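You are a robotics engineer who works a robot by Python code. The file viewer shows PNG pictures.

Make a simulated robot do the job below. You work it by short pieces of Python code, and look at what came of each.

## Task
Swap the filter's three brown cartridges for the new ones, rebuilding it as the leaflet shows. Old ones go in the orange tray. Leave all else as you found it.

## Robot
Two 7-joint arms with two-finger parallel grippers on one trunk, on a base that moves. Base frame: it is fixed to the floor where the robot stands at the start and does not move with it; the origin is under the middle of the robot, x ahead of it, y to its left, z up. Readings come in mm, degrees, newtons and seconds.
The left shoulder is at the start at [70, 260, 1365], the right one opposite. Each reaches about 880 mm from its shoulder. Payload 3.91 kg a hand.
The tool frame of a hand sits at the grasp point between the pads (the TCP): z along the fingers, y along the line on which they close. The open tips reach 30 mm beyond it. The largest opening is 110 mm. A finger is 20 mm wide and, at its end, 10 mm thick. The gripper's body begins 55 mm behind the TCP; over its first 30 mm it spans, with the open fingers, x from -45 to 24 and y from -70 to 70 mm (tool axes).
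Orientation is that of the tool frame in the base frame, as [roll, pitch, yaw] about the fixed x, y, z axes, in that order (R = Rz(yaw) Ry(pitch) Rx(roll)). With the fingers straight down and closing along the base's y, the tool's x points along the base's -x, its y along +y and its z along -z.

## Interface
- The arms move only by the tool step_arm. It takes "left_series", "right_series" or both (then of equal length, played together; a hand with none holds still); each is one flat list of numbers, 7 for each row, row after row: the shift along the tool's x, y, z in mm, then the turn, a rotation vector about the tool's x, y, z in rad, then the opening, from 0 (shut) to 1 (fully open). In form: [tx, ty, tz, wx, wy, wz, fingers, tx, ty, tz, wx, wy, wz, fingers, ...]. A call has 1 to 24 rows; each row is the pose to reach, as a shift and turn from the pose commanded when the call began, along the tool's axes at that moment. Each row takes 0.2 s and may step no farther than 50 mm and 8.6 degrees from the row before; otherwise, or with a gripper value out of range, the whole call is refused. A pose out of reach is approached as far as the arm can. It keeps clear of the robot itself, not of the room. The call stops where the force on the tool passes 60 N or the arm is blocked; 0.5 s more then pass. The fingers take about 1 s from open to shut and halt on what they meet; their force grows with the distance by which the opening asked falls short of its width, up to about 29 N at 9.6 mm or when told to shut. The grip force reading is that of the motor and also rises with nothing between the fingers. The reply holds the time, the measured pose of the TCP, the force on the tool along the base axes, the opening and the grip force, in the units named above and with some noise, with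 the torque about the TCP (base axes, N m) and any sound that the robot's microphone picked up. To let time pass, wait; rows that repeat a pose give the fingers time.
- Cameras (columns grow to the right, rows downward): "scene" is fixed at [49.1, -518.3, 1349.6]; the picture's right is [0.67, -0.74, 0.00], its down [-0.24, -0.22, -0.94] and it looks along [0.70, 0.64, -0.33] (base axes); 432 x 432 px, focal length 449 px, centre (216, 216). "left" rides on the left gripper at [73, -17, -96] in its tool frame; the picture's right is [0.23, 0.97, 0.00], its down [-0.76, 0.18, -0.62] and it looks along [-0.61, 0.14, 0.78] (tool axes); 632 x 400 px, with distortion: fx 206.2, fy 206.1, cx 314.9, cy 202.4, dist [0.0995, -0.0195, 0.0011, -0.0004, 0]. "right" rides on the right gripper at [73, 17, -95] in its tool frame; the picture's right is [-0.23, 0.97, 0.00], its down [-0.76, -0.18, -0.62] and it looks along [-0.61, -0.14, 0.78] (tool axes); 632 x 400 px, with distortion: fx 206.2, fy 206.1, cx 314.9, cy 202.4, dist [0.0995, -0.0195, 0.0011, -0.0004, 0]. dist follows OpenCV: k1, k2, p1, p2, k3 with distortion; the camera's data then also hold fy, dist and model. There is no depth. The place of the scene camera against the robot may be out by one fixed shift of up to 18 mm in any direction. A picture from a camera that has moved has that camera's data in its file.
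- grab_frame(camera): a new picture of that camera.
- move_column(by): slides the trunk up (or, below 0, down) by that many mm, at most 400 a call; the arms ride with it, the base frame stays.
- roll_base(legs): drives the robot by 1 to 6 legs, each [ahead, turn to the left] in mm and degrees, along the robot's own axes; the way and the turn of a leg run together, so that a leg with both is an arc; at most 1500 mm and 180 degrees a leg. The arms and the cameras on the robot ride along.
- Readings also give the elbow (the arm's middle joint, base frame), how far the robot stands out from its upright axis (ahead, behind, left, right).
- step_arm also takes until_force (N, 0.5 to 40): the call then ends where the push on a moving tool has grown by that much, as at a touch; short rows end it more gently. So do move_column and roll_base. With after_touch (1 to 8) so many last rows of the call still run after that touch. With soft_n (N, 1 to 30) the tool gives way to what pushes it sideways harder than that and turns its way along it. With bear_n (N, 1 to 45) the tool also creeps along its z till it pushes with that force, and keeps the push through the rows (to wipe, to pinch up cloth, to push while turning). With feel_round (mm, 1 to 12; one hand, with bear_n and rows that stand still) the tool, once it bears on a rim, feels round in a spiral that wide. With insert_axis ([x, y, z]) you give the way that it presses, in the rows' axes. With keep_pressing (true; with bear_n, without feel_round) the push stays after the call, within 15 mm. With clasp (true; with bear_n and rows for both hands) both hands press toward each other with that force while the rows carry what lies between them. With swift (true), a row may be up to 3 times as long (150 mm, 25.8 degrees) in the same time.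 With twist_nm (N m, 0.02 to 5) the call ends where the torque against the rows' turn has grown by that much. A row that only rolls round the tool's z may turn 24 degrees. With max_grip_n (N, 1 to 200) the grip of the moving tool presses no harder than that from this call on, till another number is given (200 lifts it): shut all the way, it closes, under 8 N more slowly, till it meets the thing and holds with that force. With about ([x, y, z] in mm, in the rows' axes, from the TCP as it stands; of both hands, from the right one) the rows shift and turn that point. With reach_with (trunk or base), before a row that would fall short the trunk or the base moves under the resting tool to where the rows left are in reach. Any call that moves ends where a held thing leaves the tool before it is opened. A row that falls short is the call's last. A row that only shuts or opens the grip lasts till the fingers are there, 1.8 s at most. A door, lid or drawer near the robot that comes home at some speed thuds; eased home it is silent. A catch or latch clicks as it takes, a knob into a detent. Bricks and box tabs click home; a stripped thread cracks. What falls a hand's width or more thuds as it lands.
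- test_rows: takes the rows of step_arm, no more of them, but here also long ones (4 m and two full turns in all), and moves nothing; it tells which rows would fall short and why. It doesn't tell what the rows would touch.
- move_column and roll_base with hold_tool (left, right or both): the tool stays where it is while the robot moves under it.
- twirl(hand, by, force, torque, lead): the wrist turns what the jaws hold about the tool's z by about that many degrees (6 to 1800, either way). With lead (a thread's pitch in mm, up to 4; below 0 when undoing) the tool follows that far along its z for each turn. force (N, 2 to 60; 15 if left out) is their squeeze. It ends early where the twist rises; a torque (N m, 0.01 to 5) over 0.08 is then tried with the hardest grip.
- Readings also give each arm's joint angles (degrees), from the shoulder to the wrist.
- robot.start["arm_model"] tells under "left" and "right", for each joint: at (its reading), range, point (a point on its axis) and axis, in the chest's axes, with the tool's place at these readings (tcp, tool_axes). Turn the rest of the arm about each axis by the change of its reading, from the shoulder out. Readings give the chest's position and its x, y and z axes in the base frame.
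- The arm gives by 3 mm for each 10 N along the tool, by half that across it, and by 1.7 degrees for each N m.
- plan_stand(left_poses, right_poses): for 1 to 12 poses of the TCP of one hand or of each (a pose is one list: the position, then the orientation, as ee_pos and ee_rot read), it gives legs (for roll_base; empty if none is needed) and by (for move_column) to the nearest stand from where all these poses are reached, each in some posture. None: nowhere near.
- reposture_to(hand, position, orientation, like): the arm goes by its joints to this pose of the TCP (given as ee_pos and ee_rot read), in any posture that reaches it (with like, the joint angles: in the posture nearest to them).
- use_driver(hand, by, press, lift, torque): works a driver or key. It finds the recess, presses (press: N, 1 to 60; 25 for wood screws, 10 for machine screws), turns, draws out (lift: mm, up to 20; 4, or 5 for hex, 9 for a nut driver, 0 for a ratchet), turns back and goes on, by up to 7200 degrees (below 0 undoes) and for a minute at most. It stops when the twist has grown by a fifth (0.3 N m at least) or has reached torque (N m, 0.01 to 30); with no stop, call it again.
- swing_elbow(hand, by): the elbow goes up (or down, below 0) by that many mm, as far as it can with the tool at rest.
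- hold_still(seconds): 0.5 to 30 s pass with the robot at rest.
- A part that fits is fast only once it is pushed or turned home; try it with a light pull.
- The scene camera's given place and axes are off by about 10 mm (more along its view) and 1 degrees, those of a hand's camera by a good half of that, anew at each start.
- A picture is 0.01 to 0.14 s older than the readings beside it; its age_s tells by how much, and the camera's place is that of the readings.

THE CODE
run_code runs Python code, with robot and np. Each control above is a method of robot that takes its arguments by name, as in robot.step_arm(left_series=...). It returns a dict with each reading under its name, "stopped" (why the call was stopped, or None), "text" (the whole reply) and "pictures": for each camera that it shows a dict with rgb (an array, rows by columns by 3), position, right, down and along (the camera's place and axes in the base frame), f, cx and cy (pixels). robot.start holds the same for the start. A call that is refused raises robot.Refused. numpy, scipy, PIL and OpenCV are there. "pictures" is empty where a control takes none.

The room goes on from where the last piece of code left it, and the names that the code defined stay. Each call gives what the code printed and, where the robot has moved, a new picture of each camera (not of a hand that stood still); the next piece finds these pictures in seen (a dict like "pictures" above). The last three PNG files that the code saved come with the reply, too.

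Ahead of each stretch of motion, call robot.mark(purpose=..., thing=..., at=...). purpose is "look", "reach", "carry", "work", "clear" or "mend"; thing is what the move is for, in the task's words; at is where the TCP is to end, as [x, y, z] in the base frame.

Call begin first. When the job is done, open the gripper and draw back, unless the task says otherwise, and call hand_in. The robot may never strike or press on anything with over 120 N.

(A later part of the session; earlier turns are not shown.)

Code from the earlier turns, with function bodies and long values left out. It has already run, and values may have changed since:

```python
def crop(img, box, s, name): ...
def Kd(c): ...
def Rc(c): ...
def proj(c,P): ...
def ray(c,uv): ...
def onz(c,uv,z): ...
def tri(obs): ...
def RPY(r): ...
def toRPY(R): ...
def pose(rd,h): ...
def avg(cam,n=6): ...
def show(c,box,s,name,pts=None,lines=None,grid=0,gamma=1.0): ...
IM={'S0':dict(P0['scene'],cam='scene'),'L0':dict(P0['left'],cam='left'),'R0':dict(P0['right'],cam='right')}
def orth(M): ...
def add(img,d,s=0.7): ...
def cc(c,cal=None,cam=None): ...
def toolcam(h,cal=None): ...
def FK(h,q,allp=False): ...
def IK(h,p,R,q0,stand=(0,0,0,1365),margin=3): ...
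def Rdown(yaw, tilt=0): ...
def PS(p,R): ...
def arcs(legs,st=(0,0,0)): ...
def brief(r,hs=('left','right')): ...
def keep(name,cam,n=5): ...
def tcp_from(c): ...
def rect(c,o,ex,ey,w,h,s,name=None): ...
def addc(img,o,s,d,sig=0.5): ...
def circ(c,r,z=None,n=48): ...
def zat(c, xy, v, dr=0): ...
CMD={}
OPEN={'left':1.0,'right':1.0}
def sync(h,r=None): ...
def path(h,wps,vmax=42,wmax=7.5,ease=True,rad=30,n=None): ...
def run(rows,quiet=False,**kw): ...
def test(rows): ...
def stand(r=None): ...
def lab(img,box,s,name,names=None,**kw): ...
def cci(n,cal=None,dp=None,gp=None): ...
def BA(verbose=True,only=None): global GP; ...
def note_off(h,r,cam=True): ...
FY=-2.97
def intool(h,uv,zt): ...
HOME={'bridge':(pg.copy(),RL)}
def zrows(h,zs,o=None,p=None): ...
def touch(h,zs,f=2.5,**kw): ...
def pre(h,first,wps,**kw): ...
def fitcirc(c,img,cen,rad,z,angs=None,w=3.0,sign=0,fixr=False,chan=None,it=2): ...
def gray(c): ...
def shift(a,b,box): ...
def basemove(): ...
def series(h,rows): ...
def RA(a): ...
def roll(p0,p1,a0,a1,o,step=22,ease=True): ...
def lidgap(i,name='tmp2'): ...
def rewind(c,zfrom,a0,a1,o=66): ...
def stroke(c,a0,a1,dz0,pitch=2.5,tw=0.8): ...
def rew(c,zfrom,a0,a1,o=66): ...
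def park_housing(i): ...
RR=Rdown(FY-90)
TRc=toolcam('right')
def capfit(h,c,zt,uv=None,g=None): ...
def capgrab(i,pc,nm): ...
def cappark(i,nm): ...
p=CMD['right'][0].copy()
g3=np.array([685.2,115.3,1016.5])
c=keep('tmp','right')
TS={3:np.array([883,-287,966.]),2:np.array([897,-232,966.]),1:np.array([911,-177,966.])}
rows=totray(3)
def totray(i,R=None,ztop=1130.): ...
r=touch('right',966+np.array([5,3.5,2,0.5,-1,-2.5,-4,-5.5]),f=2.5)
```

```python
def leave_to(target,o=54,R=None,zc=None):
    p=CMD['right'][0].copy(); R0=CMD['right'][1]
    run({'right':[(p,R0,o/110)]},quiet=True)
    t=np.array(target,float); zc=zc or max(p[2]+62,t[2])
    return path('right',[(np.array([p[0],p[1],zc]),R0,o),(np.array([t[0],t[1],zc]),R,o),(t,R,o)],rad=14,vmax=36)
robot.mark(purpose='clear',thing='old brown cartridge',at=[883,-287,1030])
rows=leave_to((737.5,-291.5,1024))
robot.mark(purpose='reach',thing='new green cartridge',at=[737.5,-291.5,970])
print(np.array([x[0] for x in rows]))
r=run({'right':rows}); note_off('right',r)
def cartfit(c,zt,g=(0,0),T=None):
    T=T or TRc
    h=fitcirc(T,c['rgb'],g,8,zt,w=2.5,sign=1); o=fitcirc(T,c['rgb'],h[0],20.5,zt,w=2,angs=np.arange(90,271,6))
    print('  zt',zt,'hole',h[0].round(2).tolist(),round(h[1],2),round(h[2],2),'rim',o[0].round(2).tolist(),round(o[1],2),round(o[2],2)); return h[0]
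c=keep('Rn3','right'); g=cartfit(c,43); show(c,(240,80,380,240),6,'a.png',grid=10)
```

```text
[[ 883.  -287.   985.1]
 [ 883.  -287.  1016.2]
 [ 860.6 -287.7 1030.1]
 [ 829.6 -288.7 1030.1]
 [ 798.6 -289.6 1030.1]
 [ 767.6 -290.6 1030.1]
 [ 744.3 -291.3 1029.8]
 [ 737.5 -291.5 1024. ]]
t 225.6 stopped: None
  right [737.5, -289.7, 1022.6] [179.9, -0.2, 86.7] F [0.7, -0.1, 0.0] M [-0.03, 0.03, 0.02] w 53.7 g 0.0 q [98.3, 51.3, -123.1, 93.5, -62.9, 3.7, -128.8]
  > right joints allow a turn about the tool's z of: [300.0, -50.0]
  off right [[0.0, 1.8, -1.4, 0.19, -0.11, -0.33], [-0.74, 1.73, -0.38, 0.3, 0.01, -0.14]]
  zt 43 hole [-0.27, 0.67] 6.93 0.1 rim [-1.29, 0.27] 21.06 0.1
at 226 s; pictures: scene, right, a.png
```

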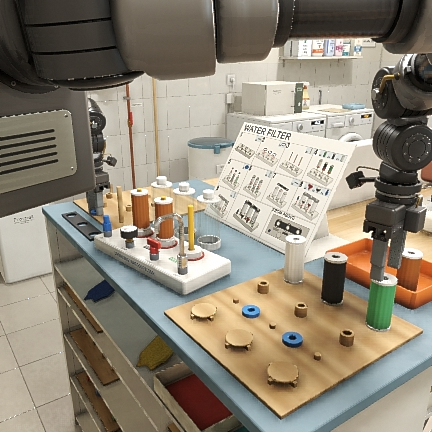

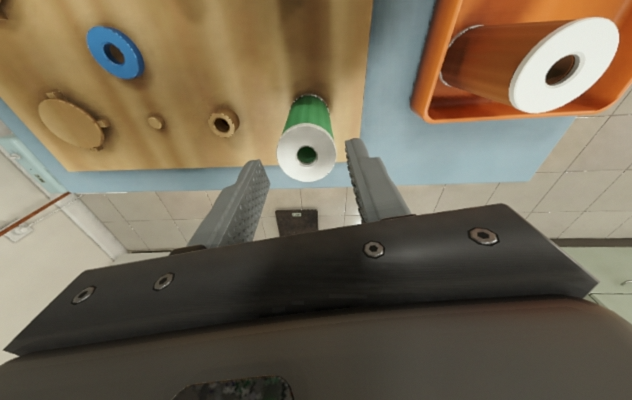

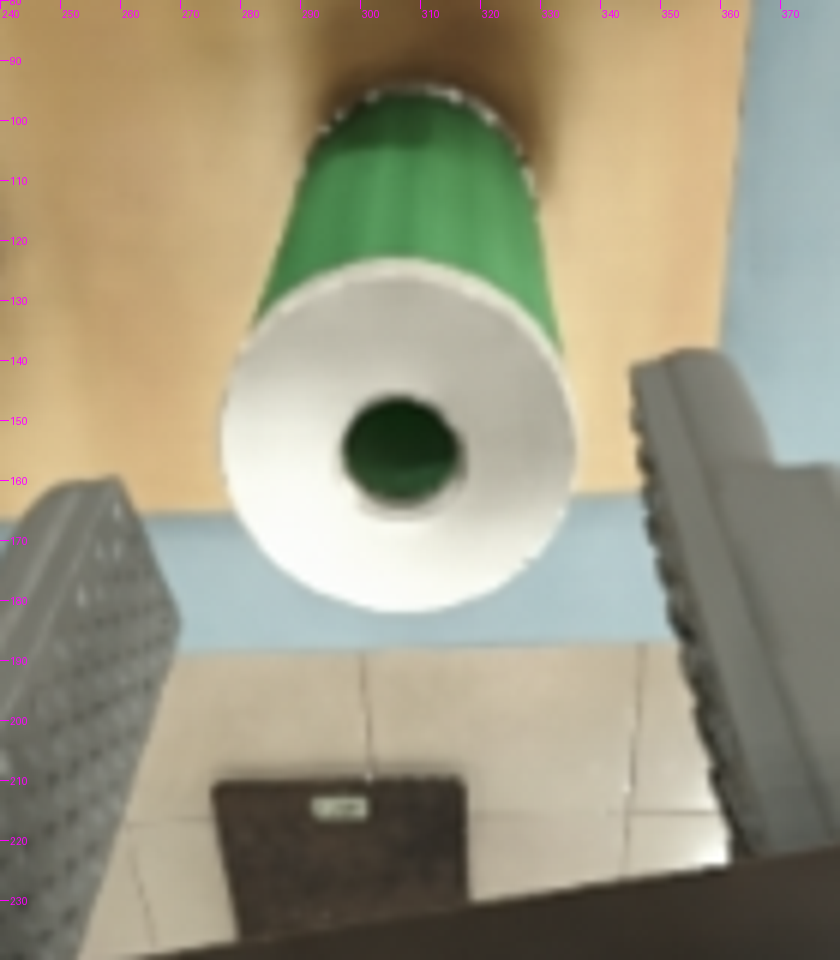

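```python
gn=np.array([738.0,-291.8,971.0])
r=run({'right':path('right',[(gn,RR,52)],vmax=24)+[(gn,RR,0)]}); assert not r['stopped']
keep('Rn3g','right')
robot.mark(purpose='carry',thing='new green cartridge',at=[685,115.3,1016.5])
def torod(g,R=None,zh=1140.):
    p=CMD['right'][0].copy(); R0=CMD['right'][1]
    up=[(p+[0,0,8],R0,0),(p+[0,0,28],R0,0)]
    return pre('right',up,[(p+[0,0,115],R0),(np.array([(p[0]+g[0])/2,(p[1]+g[1])/2,zh+8]),R),(np.array([g[0],g[1],zh+8]),R),(np.array([g[0],g[1],zh]),R)],rad=35,vmax=42)
rows=torod((685.0,115.3)); print(np.array([x[0] for x in rows]))
r=run({'right':rows}); note_off('right',r)
c=keep('Rn3h','right'); show(c,(240,40,380,240),6,'a.png',grid=10)
for n in ('Ro3g','Rn3g','Rn3h'): cartfit(IM[n],-11.5)
show(keep('tmp2','scene'),(150,130,240,270),8,'c.png',grid=10)
```

```text
t 227.5 stopped: None
  right [738.1, -290.0, 968.0] [-179.9, -0.2, 86.7] F [-0.3, -0.2, 1.0] M [-0.01, -0.03, 0.0] w 41.0 g 29.3 q [91.0, 49.1, -123.4, 88.2, -57.3, 1.9, -130.9]
  > right joints allow a turn about the tool's z of: [310.0, -50.0]
[[ 738.  -291.8  979. ]
 [ 738.  -291.8  999. ]
 [ 738.  -291.8 1020.8]
 [ 737.9 -291.1 1060.5]
 [ 735.1 -269.4 1091.7]
 [ 730.2 -232.1 1104.2]
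 [ 725.3 -194.4 1115.7]
 [ 720.4 -156.7 1127.1]
 [ 715.5 -119.  1138.6]
 [ 710.5  -80.5 1146.4]
 [ 705.4  -41.2 1148. ]
 [ 700.2   -1.8 1148. ]
 [ 695.1   37.5 1148. ]
 [ 690.    76.9 1148. ]
 [ 686.2  106.4 1147. ]
 [ 685.   115.3 1140. ]]
t 231.2 stopped: None
  right [685.1, 116.3, 1141.3] [-179.9, -0.3, 86.7] F [0.0, -1.0, -1.2] M [-0.01, 0.0, 0.01] w 41.0 g 28.8 q [106.3, 2.1, -108.8, 93.0, -70.7, 15.3, -79.4]
  > right joints allow a turn about the tool's z of: [250.0, -100.0]
  off right [[0.1, 1.0, 1.3, 0.31, 0.08, -0.33], [0.26, 1.9, 1.99, 0.33, 0.03, -0.19]]
  zt -11.5 hole [-0.2, 0.04] 8.32 0.27 rim [0.3, 0.5] 20.42 0.27
  zt -11.5 hole [-0.14, -0.1] 6.31 0.2 rim [-1.45, 1.22] 20.45 0.33
  zt -11.5 hole [-1.11, -0.46] 7.06 0.11 rim [-0.64, -0.51] 22.14 0.41
at 231 s; pictures: scene, right, a.png, c.png
```

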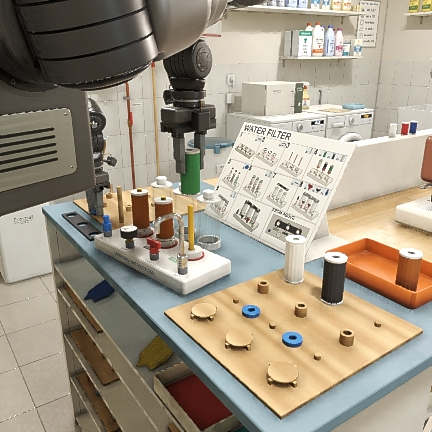

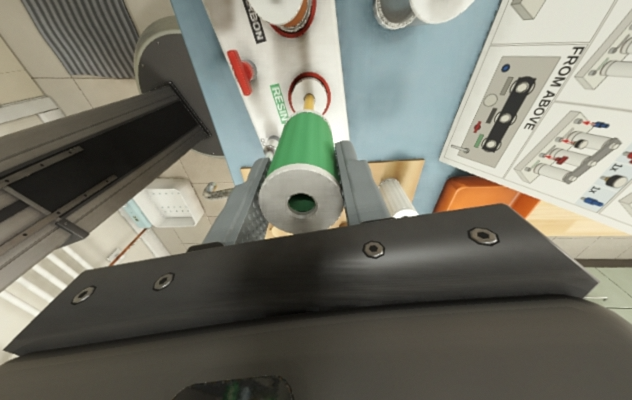

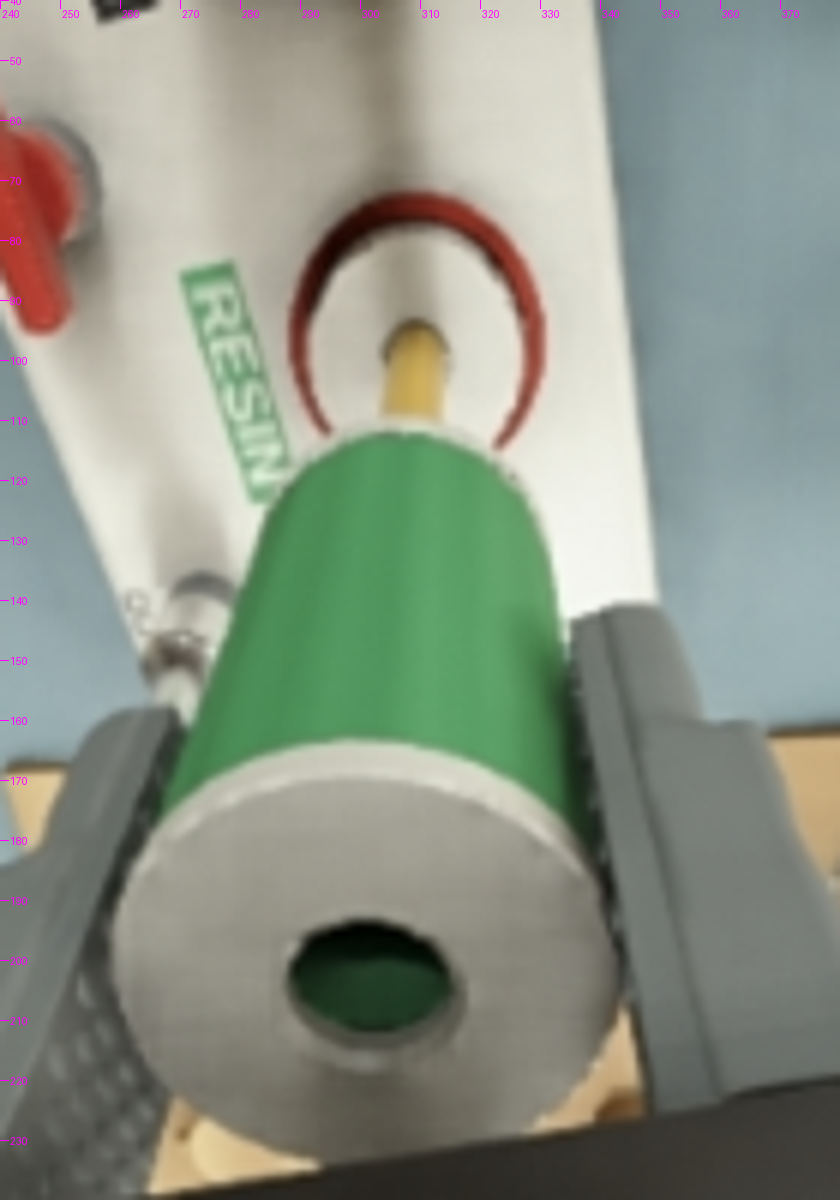

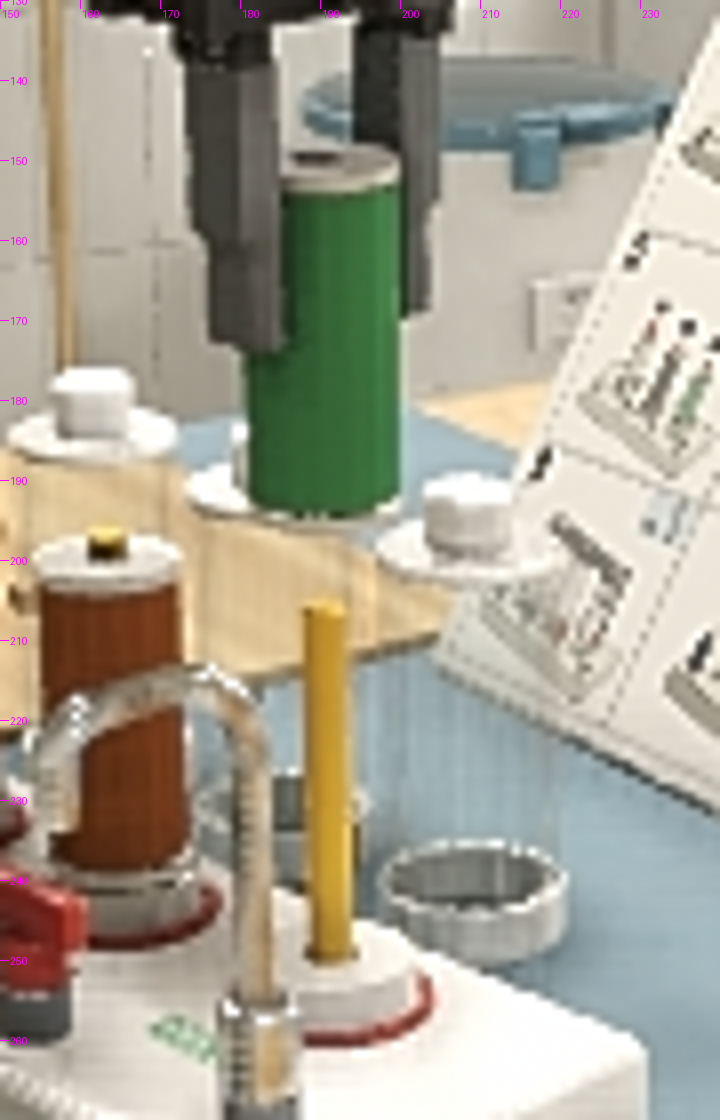

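```python
for n,zt,ch in (('Ro3g',78,[0,0,1]),('Rn3h',76,[1,0,1])):
    print(n,fitcirc(TRc,IM[n]['rgb'],(0,0),20,zt,w=3,angs=np.arange(-75,76,5),chan=ch,fixr=True))
print('seal now',fitcirc(TRc,IM['Rn3h']['rgb'],(0,0),29.2,222.5,w=2.5,angs=np.arange(-120,121,5),chan=[0,1,1]))
print('seal at old grip',fitcirc(TRc,IM['Ro3g']['rgb'],(0,0),29.2,98.7,w=2.5,angs=np.arange(-100,101,5),chan=[0,1,1]))
print('rod foot',intool('right',(240+416/6,40+352/6),207))
```

```text
Ro3g (array([0., 0.]), 20, np.float64(0.1984945458201075), 31)
Rn3h (array([0.1, 0. ]), 20, np.float64(0.1816443788065989), 31)
seal now (array([-0.8, -1.3]), np.float64(29.17003846188088), np.float64(0.21585310667427393), 49)
seal at old grip (array([-0.9, -0.2]), np.float64(29.2267677954332), np.float64(0.1423619013002373), 41)
rod foot [  1.8  -0.7 207. ]
at 231 s; pictures: none, as the robot has not moved
```

```python
def thread_on(g,zentry,zseat,R=None):
    R=CMD['right'][1] if R is None else R
    r=run({'right':[(np.array([g[0],g[1],zentry+d]),R,0) for d in (12,5,1,-3,-7,-11)]},until_force=3.5)
    if r['stopped']: return r
    r=run({'right':path('right',[(np.array([g[0],g[1],zseat+6]),R)],vmax=24)}); 
    if r['stopped']: return r
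    return touch('right',zseat+np.array([3,1.5,0,-1.5,-3,-4.5]),f=4)
r=thread_on((684.7,115.2),1115,1014)
c=keep('tmp','right'); show(c,(240,80,380,240),6,'a.png',grid=10)
show(keep('tmp2','scene'),(150,160,240,280),9,'c.png',grid=10)
```

```text
t 233.3 stopped: None
  right [683.0, 117.1, 1104.6] [-179.9, -0.3, 86.7] F [-0.5, -0.3, -0.3] M [0.01, -0.02, 0.03] w 41.0 g 29.2 q [102.4, 1.6, -110.7, 92.3, -68.8, 11.5, -79.6]
  > right joints allow a turn about the tool's z of: [250.0, -100.0]
t 234.8 stopped: None
  right [684.2, 117.2, 1022.0] [-179.9, -0.3, 86.7] F [-0.1, -0.3, -1.2] M [0.01, -0.02, -0.02] w 41.0 g 28.6 q [93.7, -0.2, -115.5, 87.0, -64.3, 4.9, -82.8]
  > right joints allow a turn about the tool's z of: [260.0, -100.0]
t 236.6 stopped: stopped in row 6 (right hand): the force on the tool changed by as much as was asked; the commanded pose now lies on the row's line, as far along as the tool got
  right [683.4, 116.4, 1013.4] [-179.8, -0.3, 86.7] F [0.0, 0.0, 0.4] M [-0.01, 0.04, 0.01] w 41.0 g 29.1 q [92.9, -0.4, -116.0, 86.3, -63.9, 4.5, -83.3]
  > right joints allow a turn about the tool's z of: [260.0, -100.0]
  > stopped in row 6 (right hand): the force on the tool changed by as much as was asked; the commanded pose now lies on the row's line, as far along as the tool got
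  touch z 1014.3
at 237 s; pictures: scene, right, a.png, c.png
```

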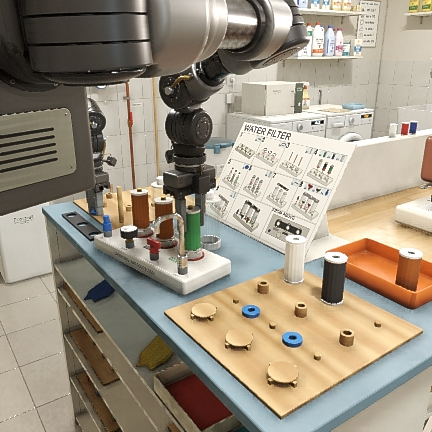

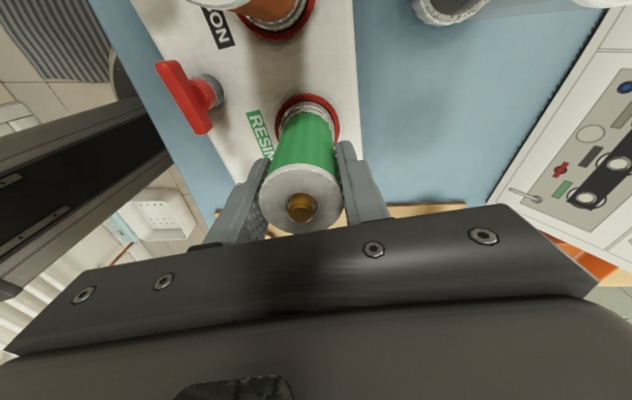

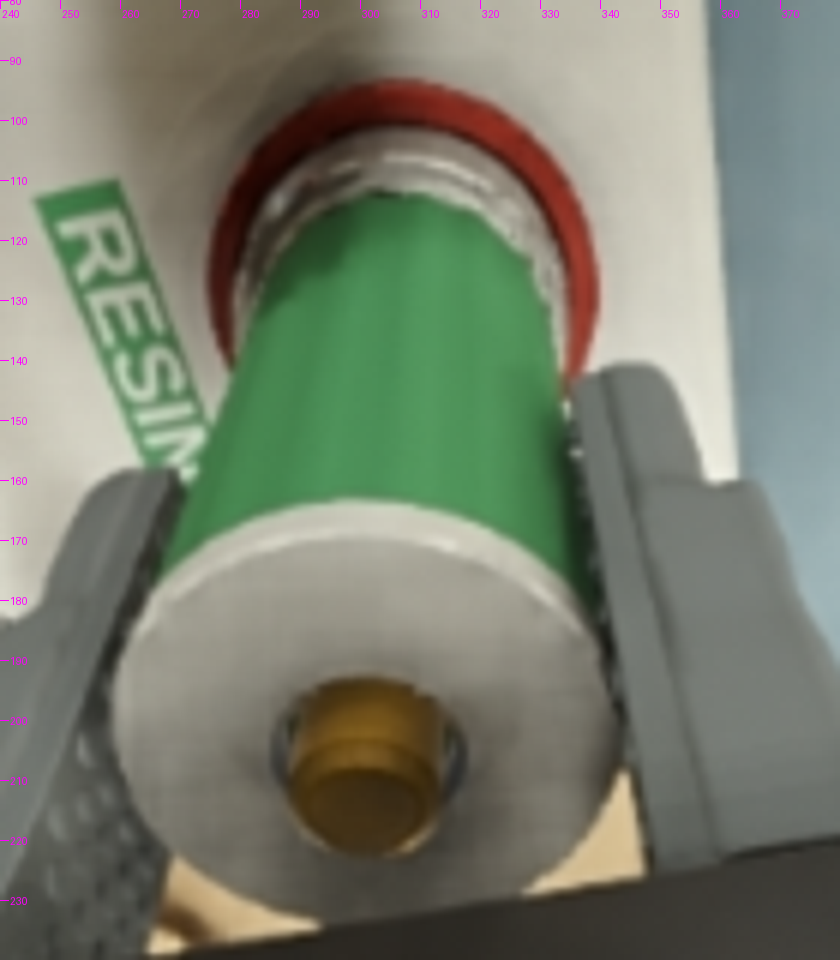

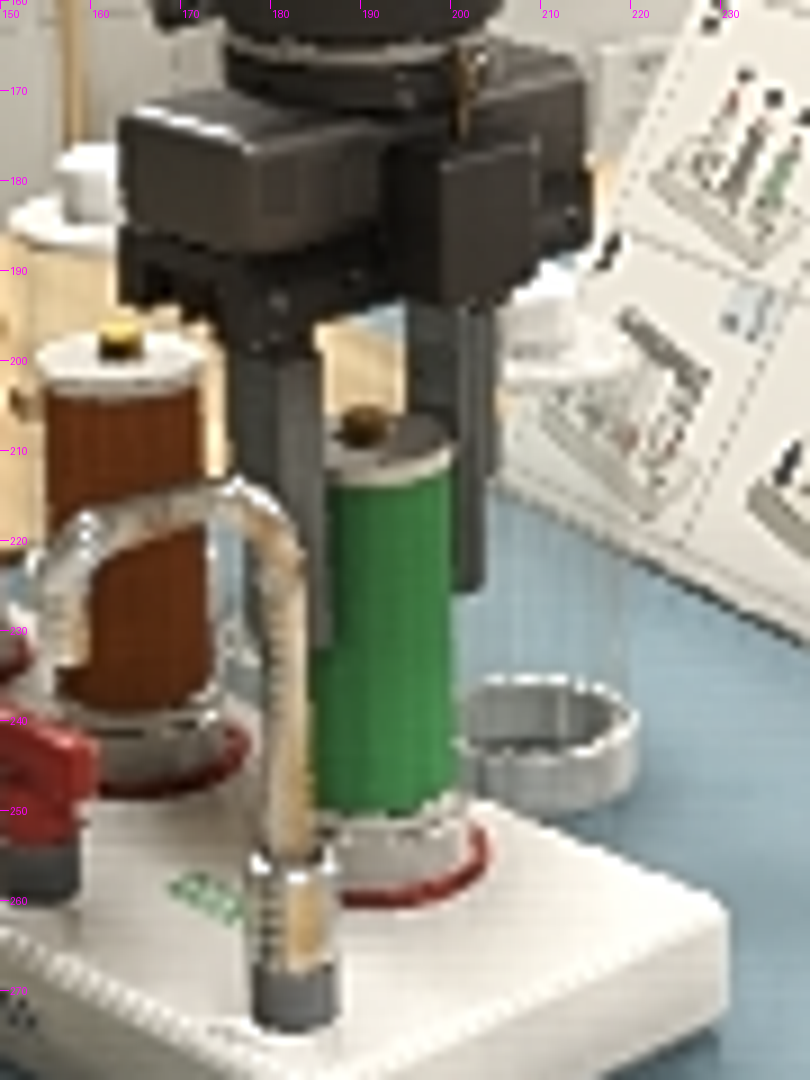

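```python
robot.mark(purpose='clear',thing='new green cartridge',at=[685,130,1017])
p=CMD['right'][0].copy()
run({'right':[(p,RR,60/110)]},quiet=True)
g2=np.array([690.0,208.2,1016.5])
robot.mark(purpose='reach',thing='old brown cartridge (carbon place)',at=[690,208.2,1016.5])
r=run({'right':path('right',[(g2,RR,58)],vmax=30)}); note_off('right',r); assert not r['stopped']
c=keep('Ro2','right'); show(c,(240,80,380,240),6,'a.png',grid=10)
b=fitcirc(TRc,c['rgb'],(0,0),20,78,w=3,angs=np.arange(-75,76,5),chan=[0,0,1],fixr=True); print(b)
print('seal',fitcirc(TRc,c['rgb'],(0,0),29.2,98.7,w=2.5,angs=np.arange(-100,101,5),chan=[0,1,1]))
```

```text
t 238.9 stopped: None
  right [690.7, 209.4, 1017.5] [-179.8, -0.2, 86.7] F [0.2, 0.4, -0.5] M [0.02, 0.06, 0.02] w 58.3 g 0.2 q [91.7, -15.3, -116.7, 65.5, -65.4, 12.6, -87.1]
  > right joints allow a turn about the tool's z of: [270.0, -100.0]
  off right [[0.7, 1.2, 1.0, 0.21, 0.19, -0.33], [0.09, 2.69, 2.08, 0.15, 0.19, -0.19]]
(array([ 0., -0.]), 20, np.float64(0.20184620875138748), 31)
seal (array([-0.7,  0. ]), np.float64(29.205470801975252), np.float64(0.17697993063324802), 41)
at 239 s; pictures: scene, right, a.png
```

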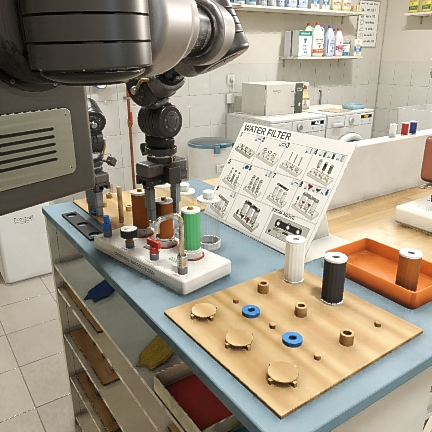

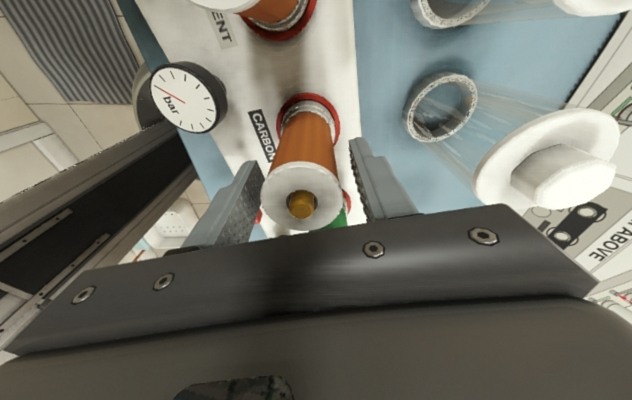

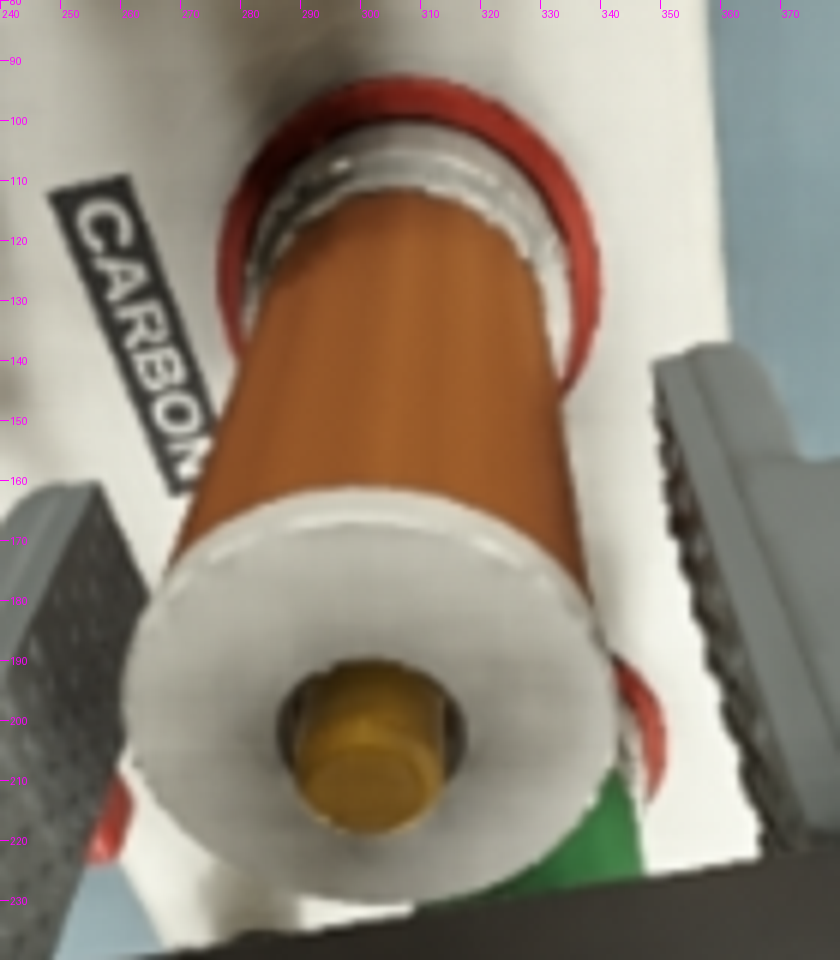

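```python
r=run({'right':[(g2,RR,0)]}); keep('Ro2g','right'); HOME['k2']=(g2.copy(),RR)
robot.mark(purpose='carry',thing='old brown cartridge (carbon place)',at=[897,-232,968])
r=run({'right':[(g2+[0,0,z],RR,0) for z in (3,8)]},quiet=True); print(r['right_wrist_force']); assert r['right_wrist_force'][2]>-4
rows=totray(2); test({'right':rows})
r=run({'right':rows}); note_off('right',r); assert not r['stopped']
r=touch('right',966+np.array([5,3.5,2,0.5,-1,-2.5,-4,-5.5]),f=2.5)
```

```text
t 240.0 stopped: None
  right [689.1, 209.7, 1017.9] [180.0, -0.3, 86.7] F [0.1, -1.1, 0.4] M [0.0, 0.01, 0.01] w 39.3 g 29.1 q [91.6, -15.3, -116.8, 65.5, -65.3, 12.4, -87.1]
  > left_mean force: [-0.16, -0.06, 0.34]
  > right_mean force: [0.13, -0.29, 0.34]
  > right joints allow a turn about the tool's z of: [270.0, -100.0]
[0.6, -0.8, -0.1]
every row is in reach
t 245.4 stopped: None
  right [895.5, -231.5, 972.3] [180.0, -0.3, 86.7] F [-0.4, -0.7, -0.7] M [0.0, 0.01, 0.02] w 39.3 g 28.9 q [84.5, 16.6, -138.9, 30.8, -53.1, 38.1, -140.6]
  > right joints allow a turn about the tool's z of: [320.0, -40.0]
  off right [[-1.5, 0.5, -1.7, 0.3, -0.02, -0.33], [-1.59, 1.63, -1.47, 0.29, 0.0, -0.18]]
t 246.7 stopped: stopped in row 4 (right hand): the force on the tool changed by as much as was asked; the commanded pose now lies on the row's line, as far along as the tool got
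  right [895.0, -231.0, 966.8] [-179.9, -0.3, 86.7] F [-0.1, -0.5, -1.3] M [0.01, 0.0, -0.03] w 39.3 g 29.0 q [83.9, 16.2, -139.5, 29.9, -52.5, 38.6, -140.3]
  > right joints allow a turn about the tool's z of: [320.0, -40.0]
  > stopped in row 4 (right hand): the force on the tool changed by as much as was asked; the commanded pose now lies on the row's line, as far along as the tool got
  touch z 967.5
at 247 s; pictures: scene, right
```

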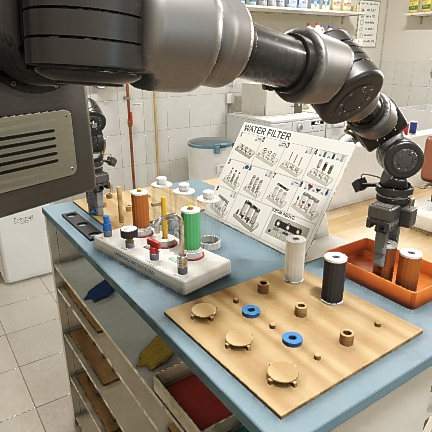

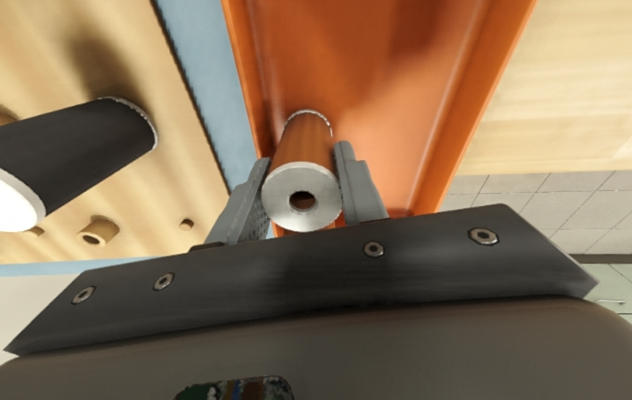

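```python
robot.mark(purpose='clear',thing='old brown cartridge',at=[897,-232,1030])
rows=leave_to((762.7,-189.1,1024))
robot.mark(purpose='reach',thing='new black cartridge',at=[762.7,-189.1,971])
r=run({'right':rows}); note_off('right',r)
c=keep('Rn2','right'); g=cartfit(c,41.5); cartfit(IM['Rn3'],41.5); show(c,(240,0,632,200),3.5,'a.png',grid=10)
```

```text
t 249.1 stopped: None
  right [762.6, -187.3, 1024.8] [179.9, -0.3, 86.7] F [0.3, 0.1, 0.0] M [0.01, 0.03, 0.0] w 53.6 g 0.2 q [94.6, 38.6, -116.9, 90.3, -65.6, 3.5, -118.7]
  > right joints allow a turn about the tool's z of: [290.0, -60.0]
  off right [[-0.1, 1.8, 0.8, 0.29, -0.12, -0.33], [0.66, 2.96, 3.18, 0.22, -0.14, -0.33]]
  zt 41.5 hole [0.51, -0.84] 6.61 0.13 rim [-0.61, -1.26] 20.35 0.09
  zt 41.5 hole [0.4, 0.89] 6.85 0.11 rim [-0.62, 0.54] 20.83 0.1
at 249 s; pictures: scene, right, a.png
```

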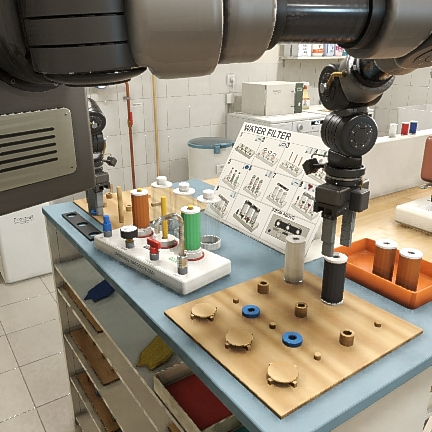

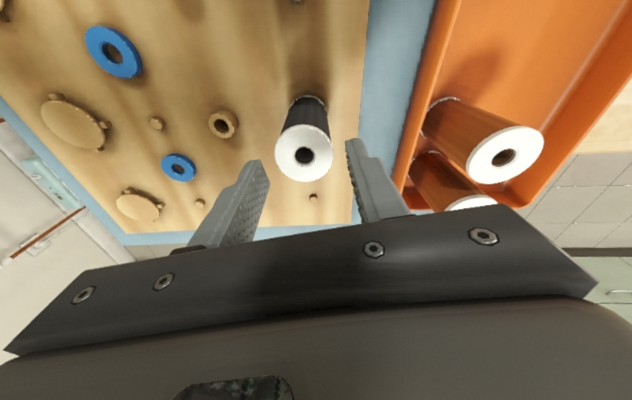

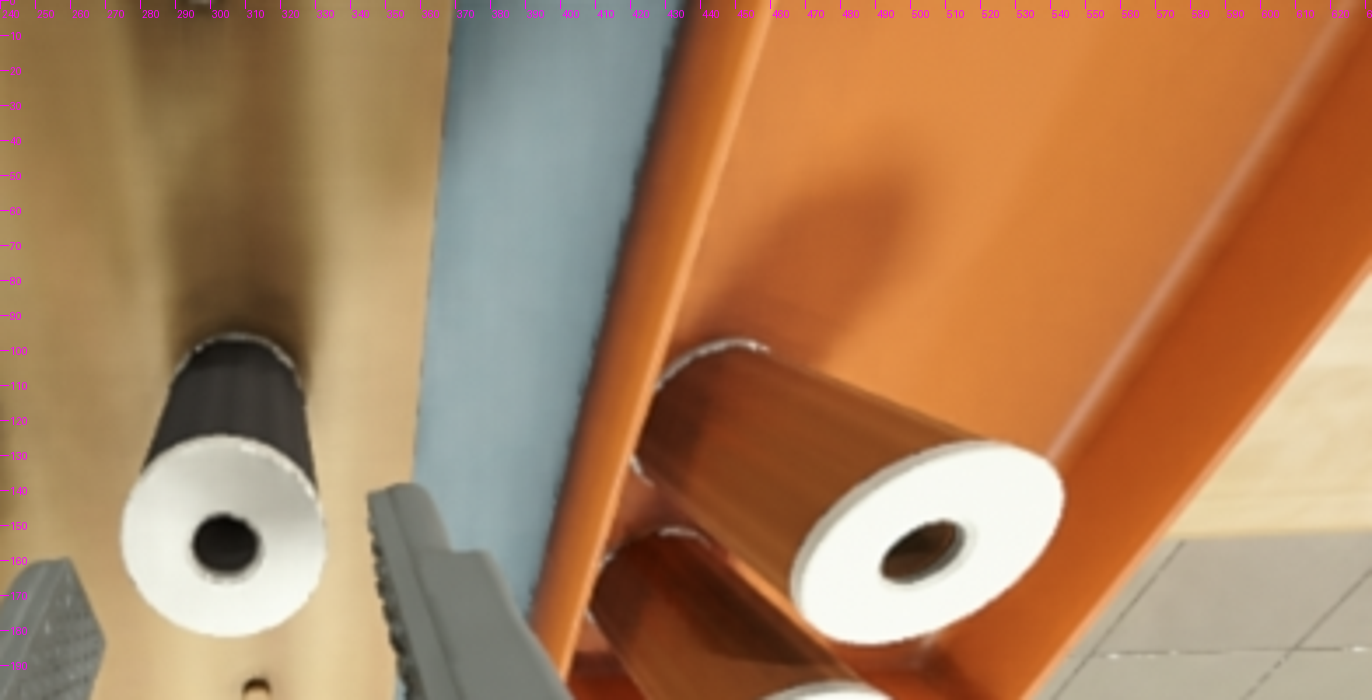

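```python
gn=np.array([761.6,-190.3,969.5])
r=run({'right':path('right',[(gn,RR,52)],vmax=24)+[(gn,RR,0)]}); assert not r['stopped']
keep('Rn2g','right')
robot.mark(purpose='carry',thing='new black cartridge',at=[690,208.2,1016])
rows=torod((689.8,208.0)); 
r=run({'right':rows}); note_off('right',r); assert not r['stopped']
c=keep('Rn2h','right'); show(c,(240,40,380,240),6,'a.png',grid=10)
cartfit(c,-11.5)
print('bottom',fitcirc(TRc,c['rgb'],(0,0),20,77.5,w=3,angs=np.arange(-75,76,5),chan=[1,1,1],fixr=True))
print('seal now',fitcirc(TRc,c['rgb'],(0,0),29.2,222.5,w=2.5,angs=np.arange(-120,121,5),chan=[0,1,1]))
show(keep('tmp2','scene'),(125,120,215,260),8,'c.png',grid=10)
```

```text
t 251.0 stopped: None
  right [760.4, -189.0, 969.1] [-179.9, -0.6, 86.7] F [0.1, -0.2, 1.5] M [0.02, 0.02, 0.03] w 41.0 g 29.0 q [88.2, 37.3, -117.9, 85.7, -60.5, 0.9, -121.4]
  > right joints allow a turn about the tool's z of: [300.0, -60.0]
t 254.7 stopped: None
  right [691.2, 210.8, 1141.2] [-179.9, -0.3, 86.8] F [-0.6, 0.0, 0.2] M [-0.01, 0.02, 0.0] w 41.0 g 29.4 q [106.0, -13.3, -111.0, 72.2, -70.7, 22.3, -83.8]
  > right joints allow a turn about the tool's z of: [260.0, -110.0]
  off right [[1.4, 2.8, 1.2, 0.3, 0.08, -0.23], [3.27, 2.31, 3.71, 0.26, 0.07, -0.28]]
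  zt -11.5 hole [0.44, 0.4] 7.39 0.28 rim [-0.61, -0.29] 20.74 0.29
bottom (array([ 0.3, -0.1]), 20, np.float64(0.18556154267280078), 31)
seal now (array([-2.3, -1.9]), np.float64(29.232267796545063), np.float64(0.18449840068358547), 48)
at 255 s; pictures: scene, right, a.png, c.png
```

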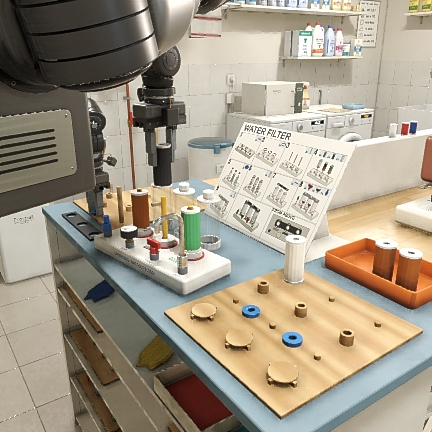

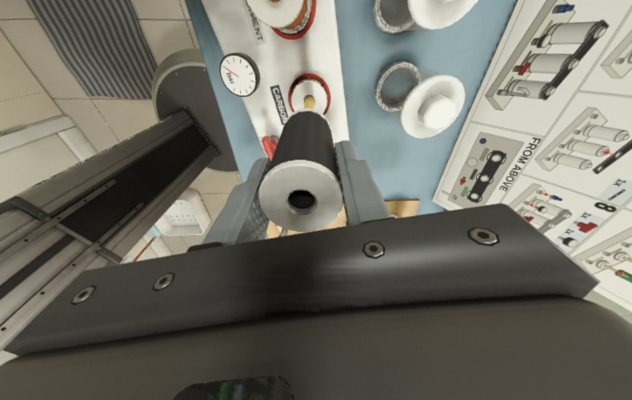

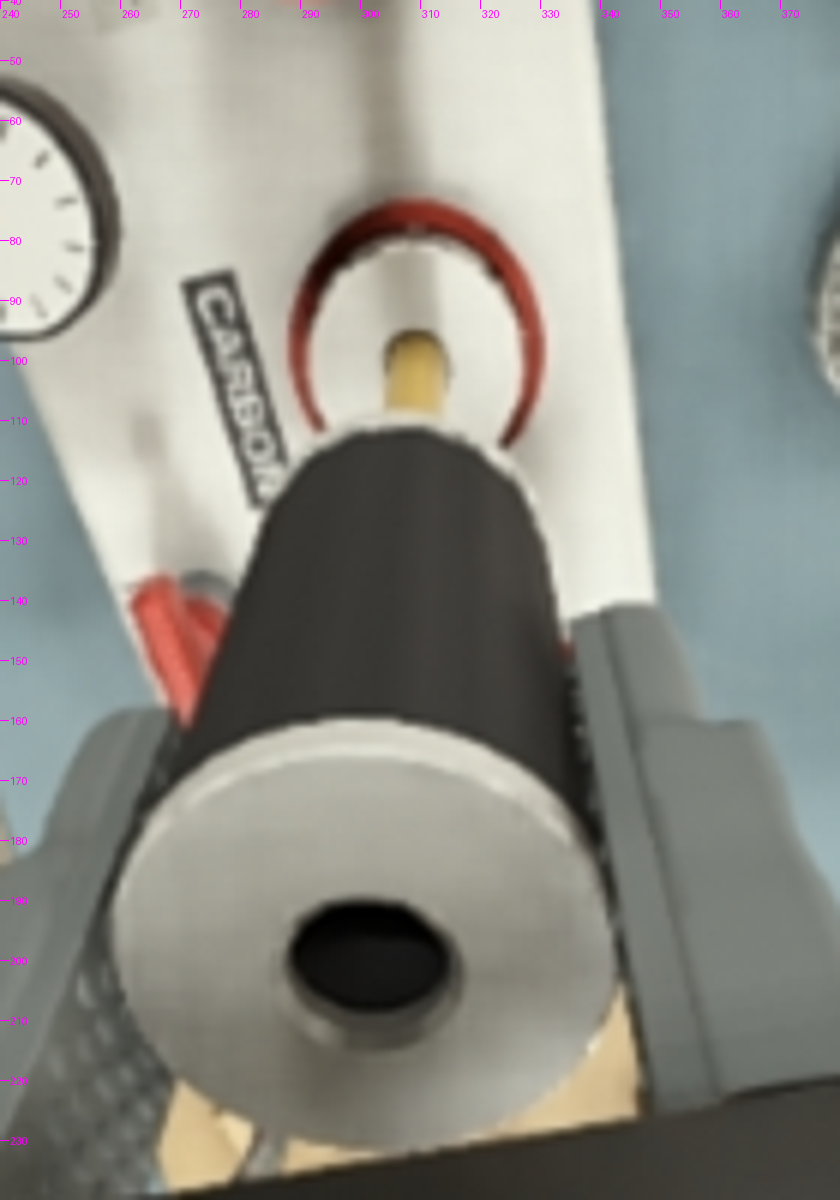

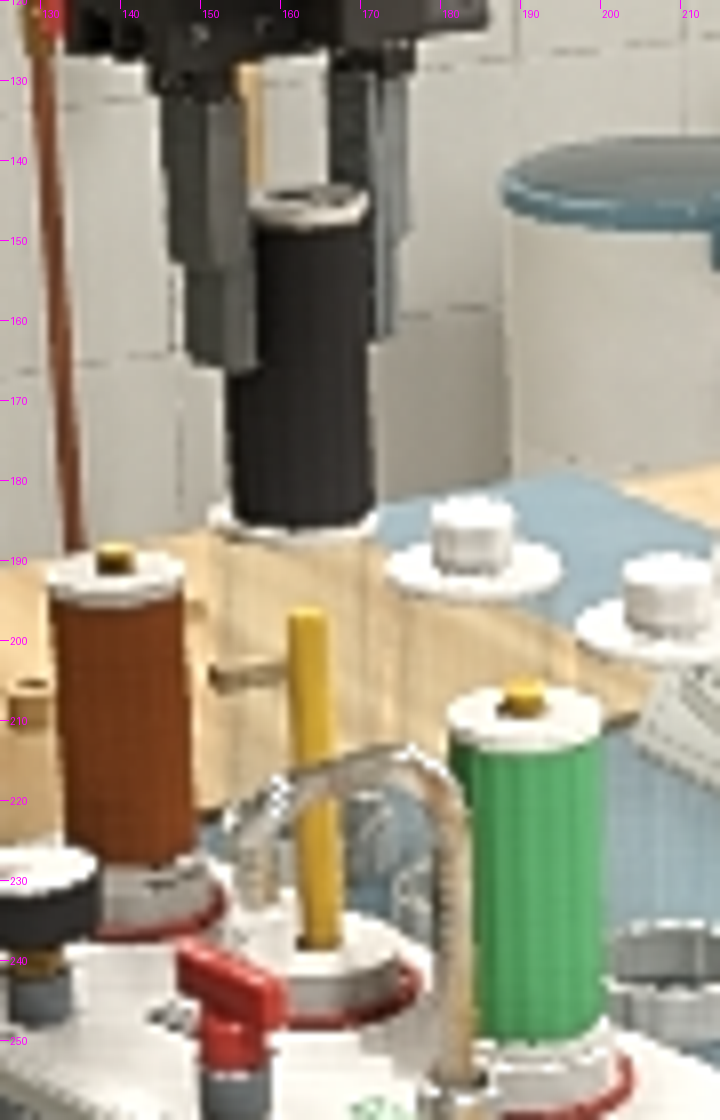

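```python
r=thread_on((689.2,206.9),1117,1016.5)
c=keep('tmp','right'); show(c,(240,80,380,240),6,'a.png',grid=10)
```

```text
t 256.6 stopped: None
  right [691.7, 209.0, 1109.0] [-179.9, -0.3, 86.8] F [-0.1, 0.2, -1.2] M [-0.02, 0.0, 0.01] w 41.0 g 29.0 q [102.6, -13.4, -112.6, 72.2, -68.8, 19.3, -83.4]
  > right joints allow a turn about the tool's z of: [260.0, -110.0]
t 258.0 stopped: None
  right [689.8, 208.5, 1025.7] [180.0, -0.3, 86.8] F [0.5, 0.0, -0.6] M [-0.03, -0.04, 0.03] w 41.0 g 29.3 q [93.7, -15.0, -117.9, 67.8, -63.9, 13.9, -85.1]
  > right joints allow a turn about the tool's z of: [270.0, -100.0]
t 259.5 stopped: None
  right [689.3, 209.4, 1015.1] [180.0, -0.3, 86.8] F [0.3, -0.8, 3.3] M [0.01, 0.05, 0.04] w 41.0 g 28.5 q [92.6, -15.4, -118.6, 66.8, -63.3, 13.5, -85.5]
  > right joints allow a turn about the tool's z of: [270.0, -100.0]
at 260 s; pictures: scene, right, a.png
```

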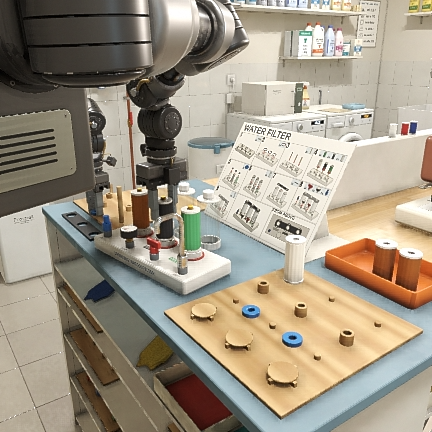

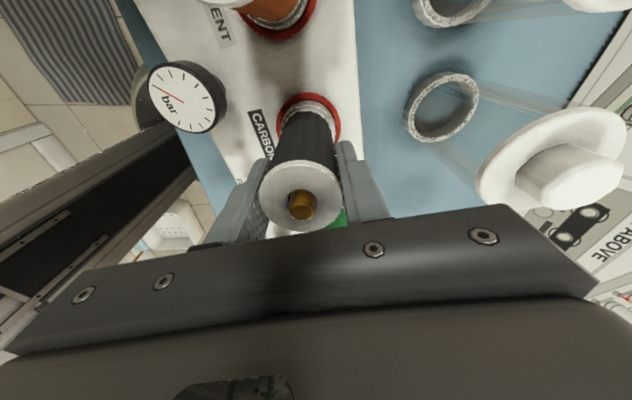

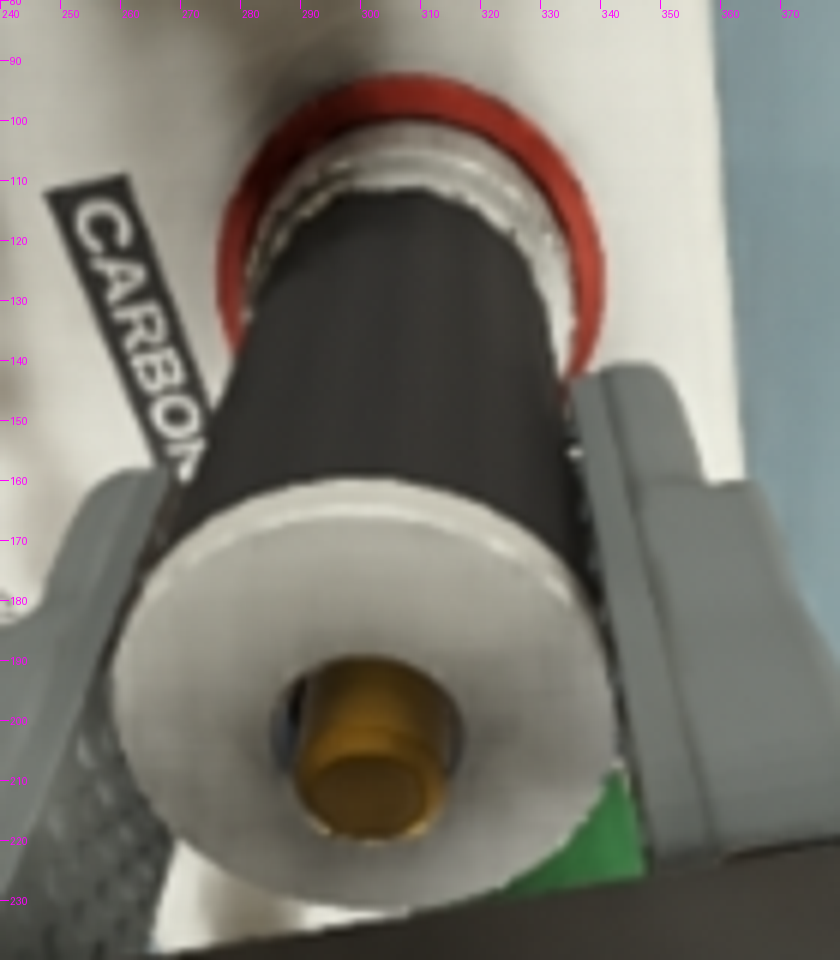

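```python
robot.mark(purpose='clear',thing='new black cartridge',at=[690,225,1017])
p=CMD['right'][0].copy(); RT=Rdown(FY-90,-17)
g1=np.array([695.0,299.8,1014.5])
sv=OPEN['right']; OPEN['right']=60/110
rows=path('right',[(g1,RT,58)],vmax=28); test({'right':rows+[(g1+[0,0,125],RT,0.5)]}); OPEN['right']=sv
run({'right':[(p+[0,0,1.5],RR,60/110)]},quiet=True)
robot.mark(purpose='reach',thing='old brown cartridge (sediment place)',at=[695,299.8,1014.5])
r=run({'right':path('right',[(g1,RT,58)],vmax=28)}); note_off('right',r); assert not r['stopped']
def levelcam(h,R):
    # camera in a frame at the TCP whose z points straight down (tool frame without its lean)
    T=toolcam(h); M=Rdown(FY-90).T@R; d=dict(T); d['position']=M@T['position']
    d['right'],d['down'],d['along']=Rc(T)@M.T; return d
TT=levelcam('right',RT)
c=keep('Ro1','right'); show(dict(TT,rgb=c['rgb']),(240,80,380,260),6,'a.png',grid=10,lines=[circ((0,0),20.5,-12),circ((0,0),29.2,97)])
print('top',fitcirc(TT,c['rgb'],(0,0),20.5,-12,angs=np.r_[-120:121:6],w=3))
print('seal',fitcirc(TT,c['rgb'],(0,0),29.2,97,w=3,angs=np.arange(-80,81,5),chan=[0,1,1]))
```

```text
every row is in reach
t 261.8 stopped: None
  right [693.5, 301.5, 1016.5] [179.9, -17.4, 86.7] F [0.2, 0.1, -0.4] M [-0.03, 0.0, 0.0] w 57.9 g 0.0 q [88.3, -17.5, -114.4, 59.4, -50.7, 10.2, -87.9]
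  > right joints allow a turn about the tool's z of: [300.0, -100.0]
  off right [[-1.5, 1.7, 2.0, 0.39, -0.12, -0.36], [0.7, 1.79, 3.1, 0.41, -0.07, -0.25]]
top (array([-0.2,  1.2]), np.float64(20.973050763662236), np.float64(0.17921464105729967), 41)
seal (array([-1.5,  0.7]), np.float64(29.09016601897278), np.float64(0.08763894270653516), 32)
at 262 s; pictures: scene, right, a.png
```

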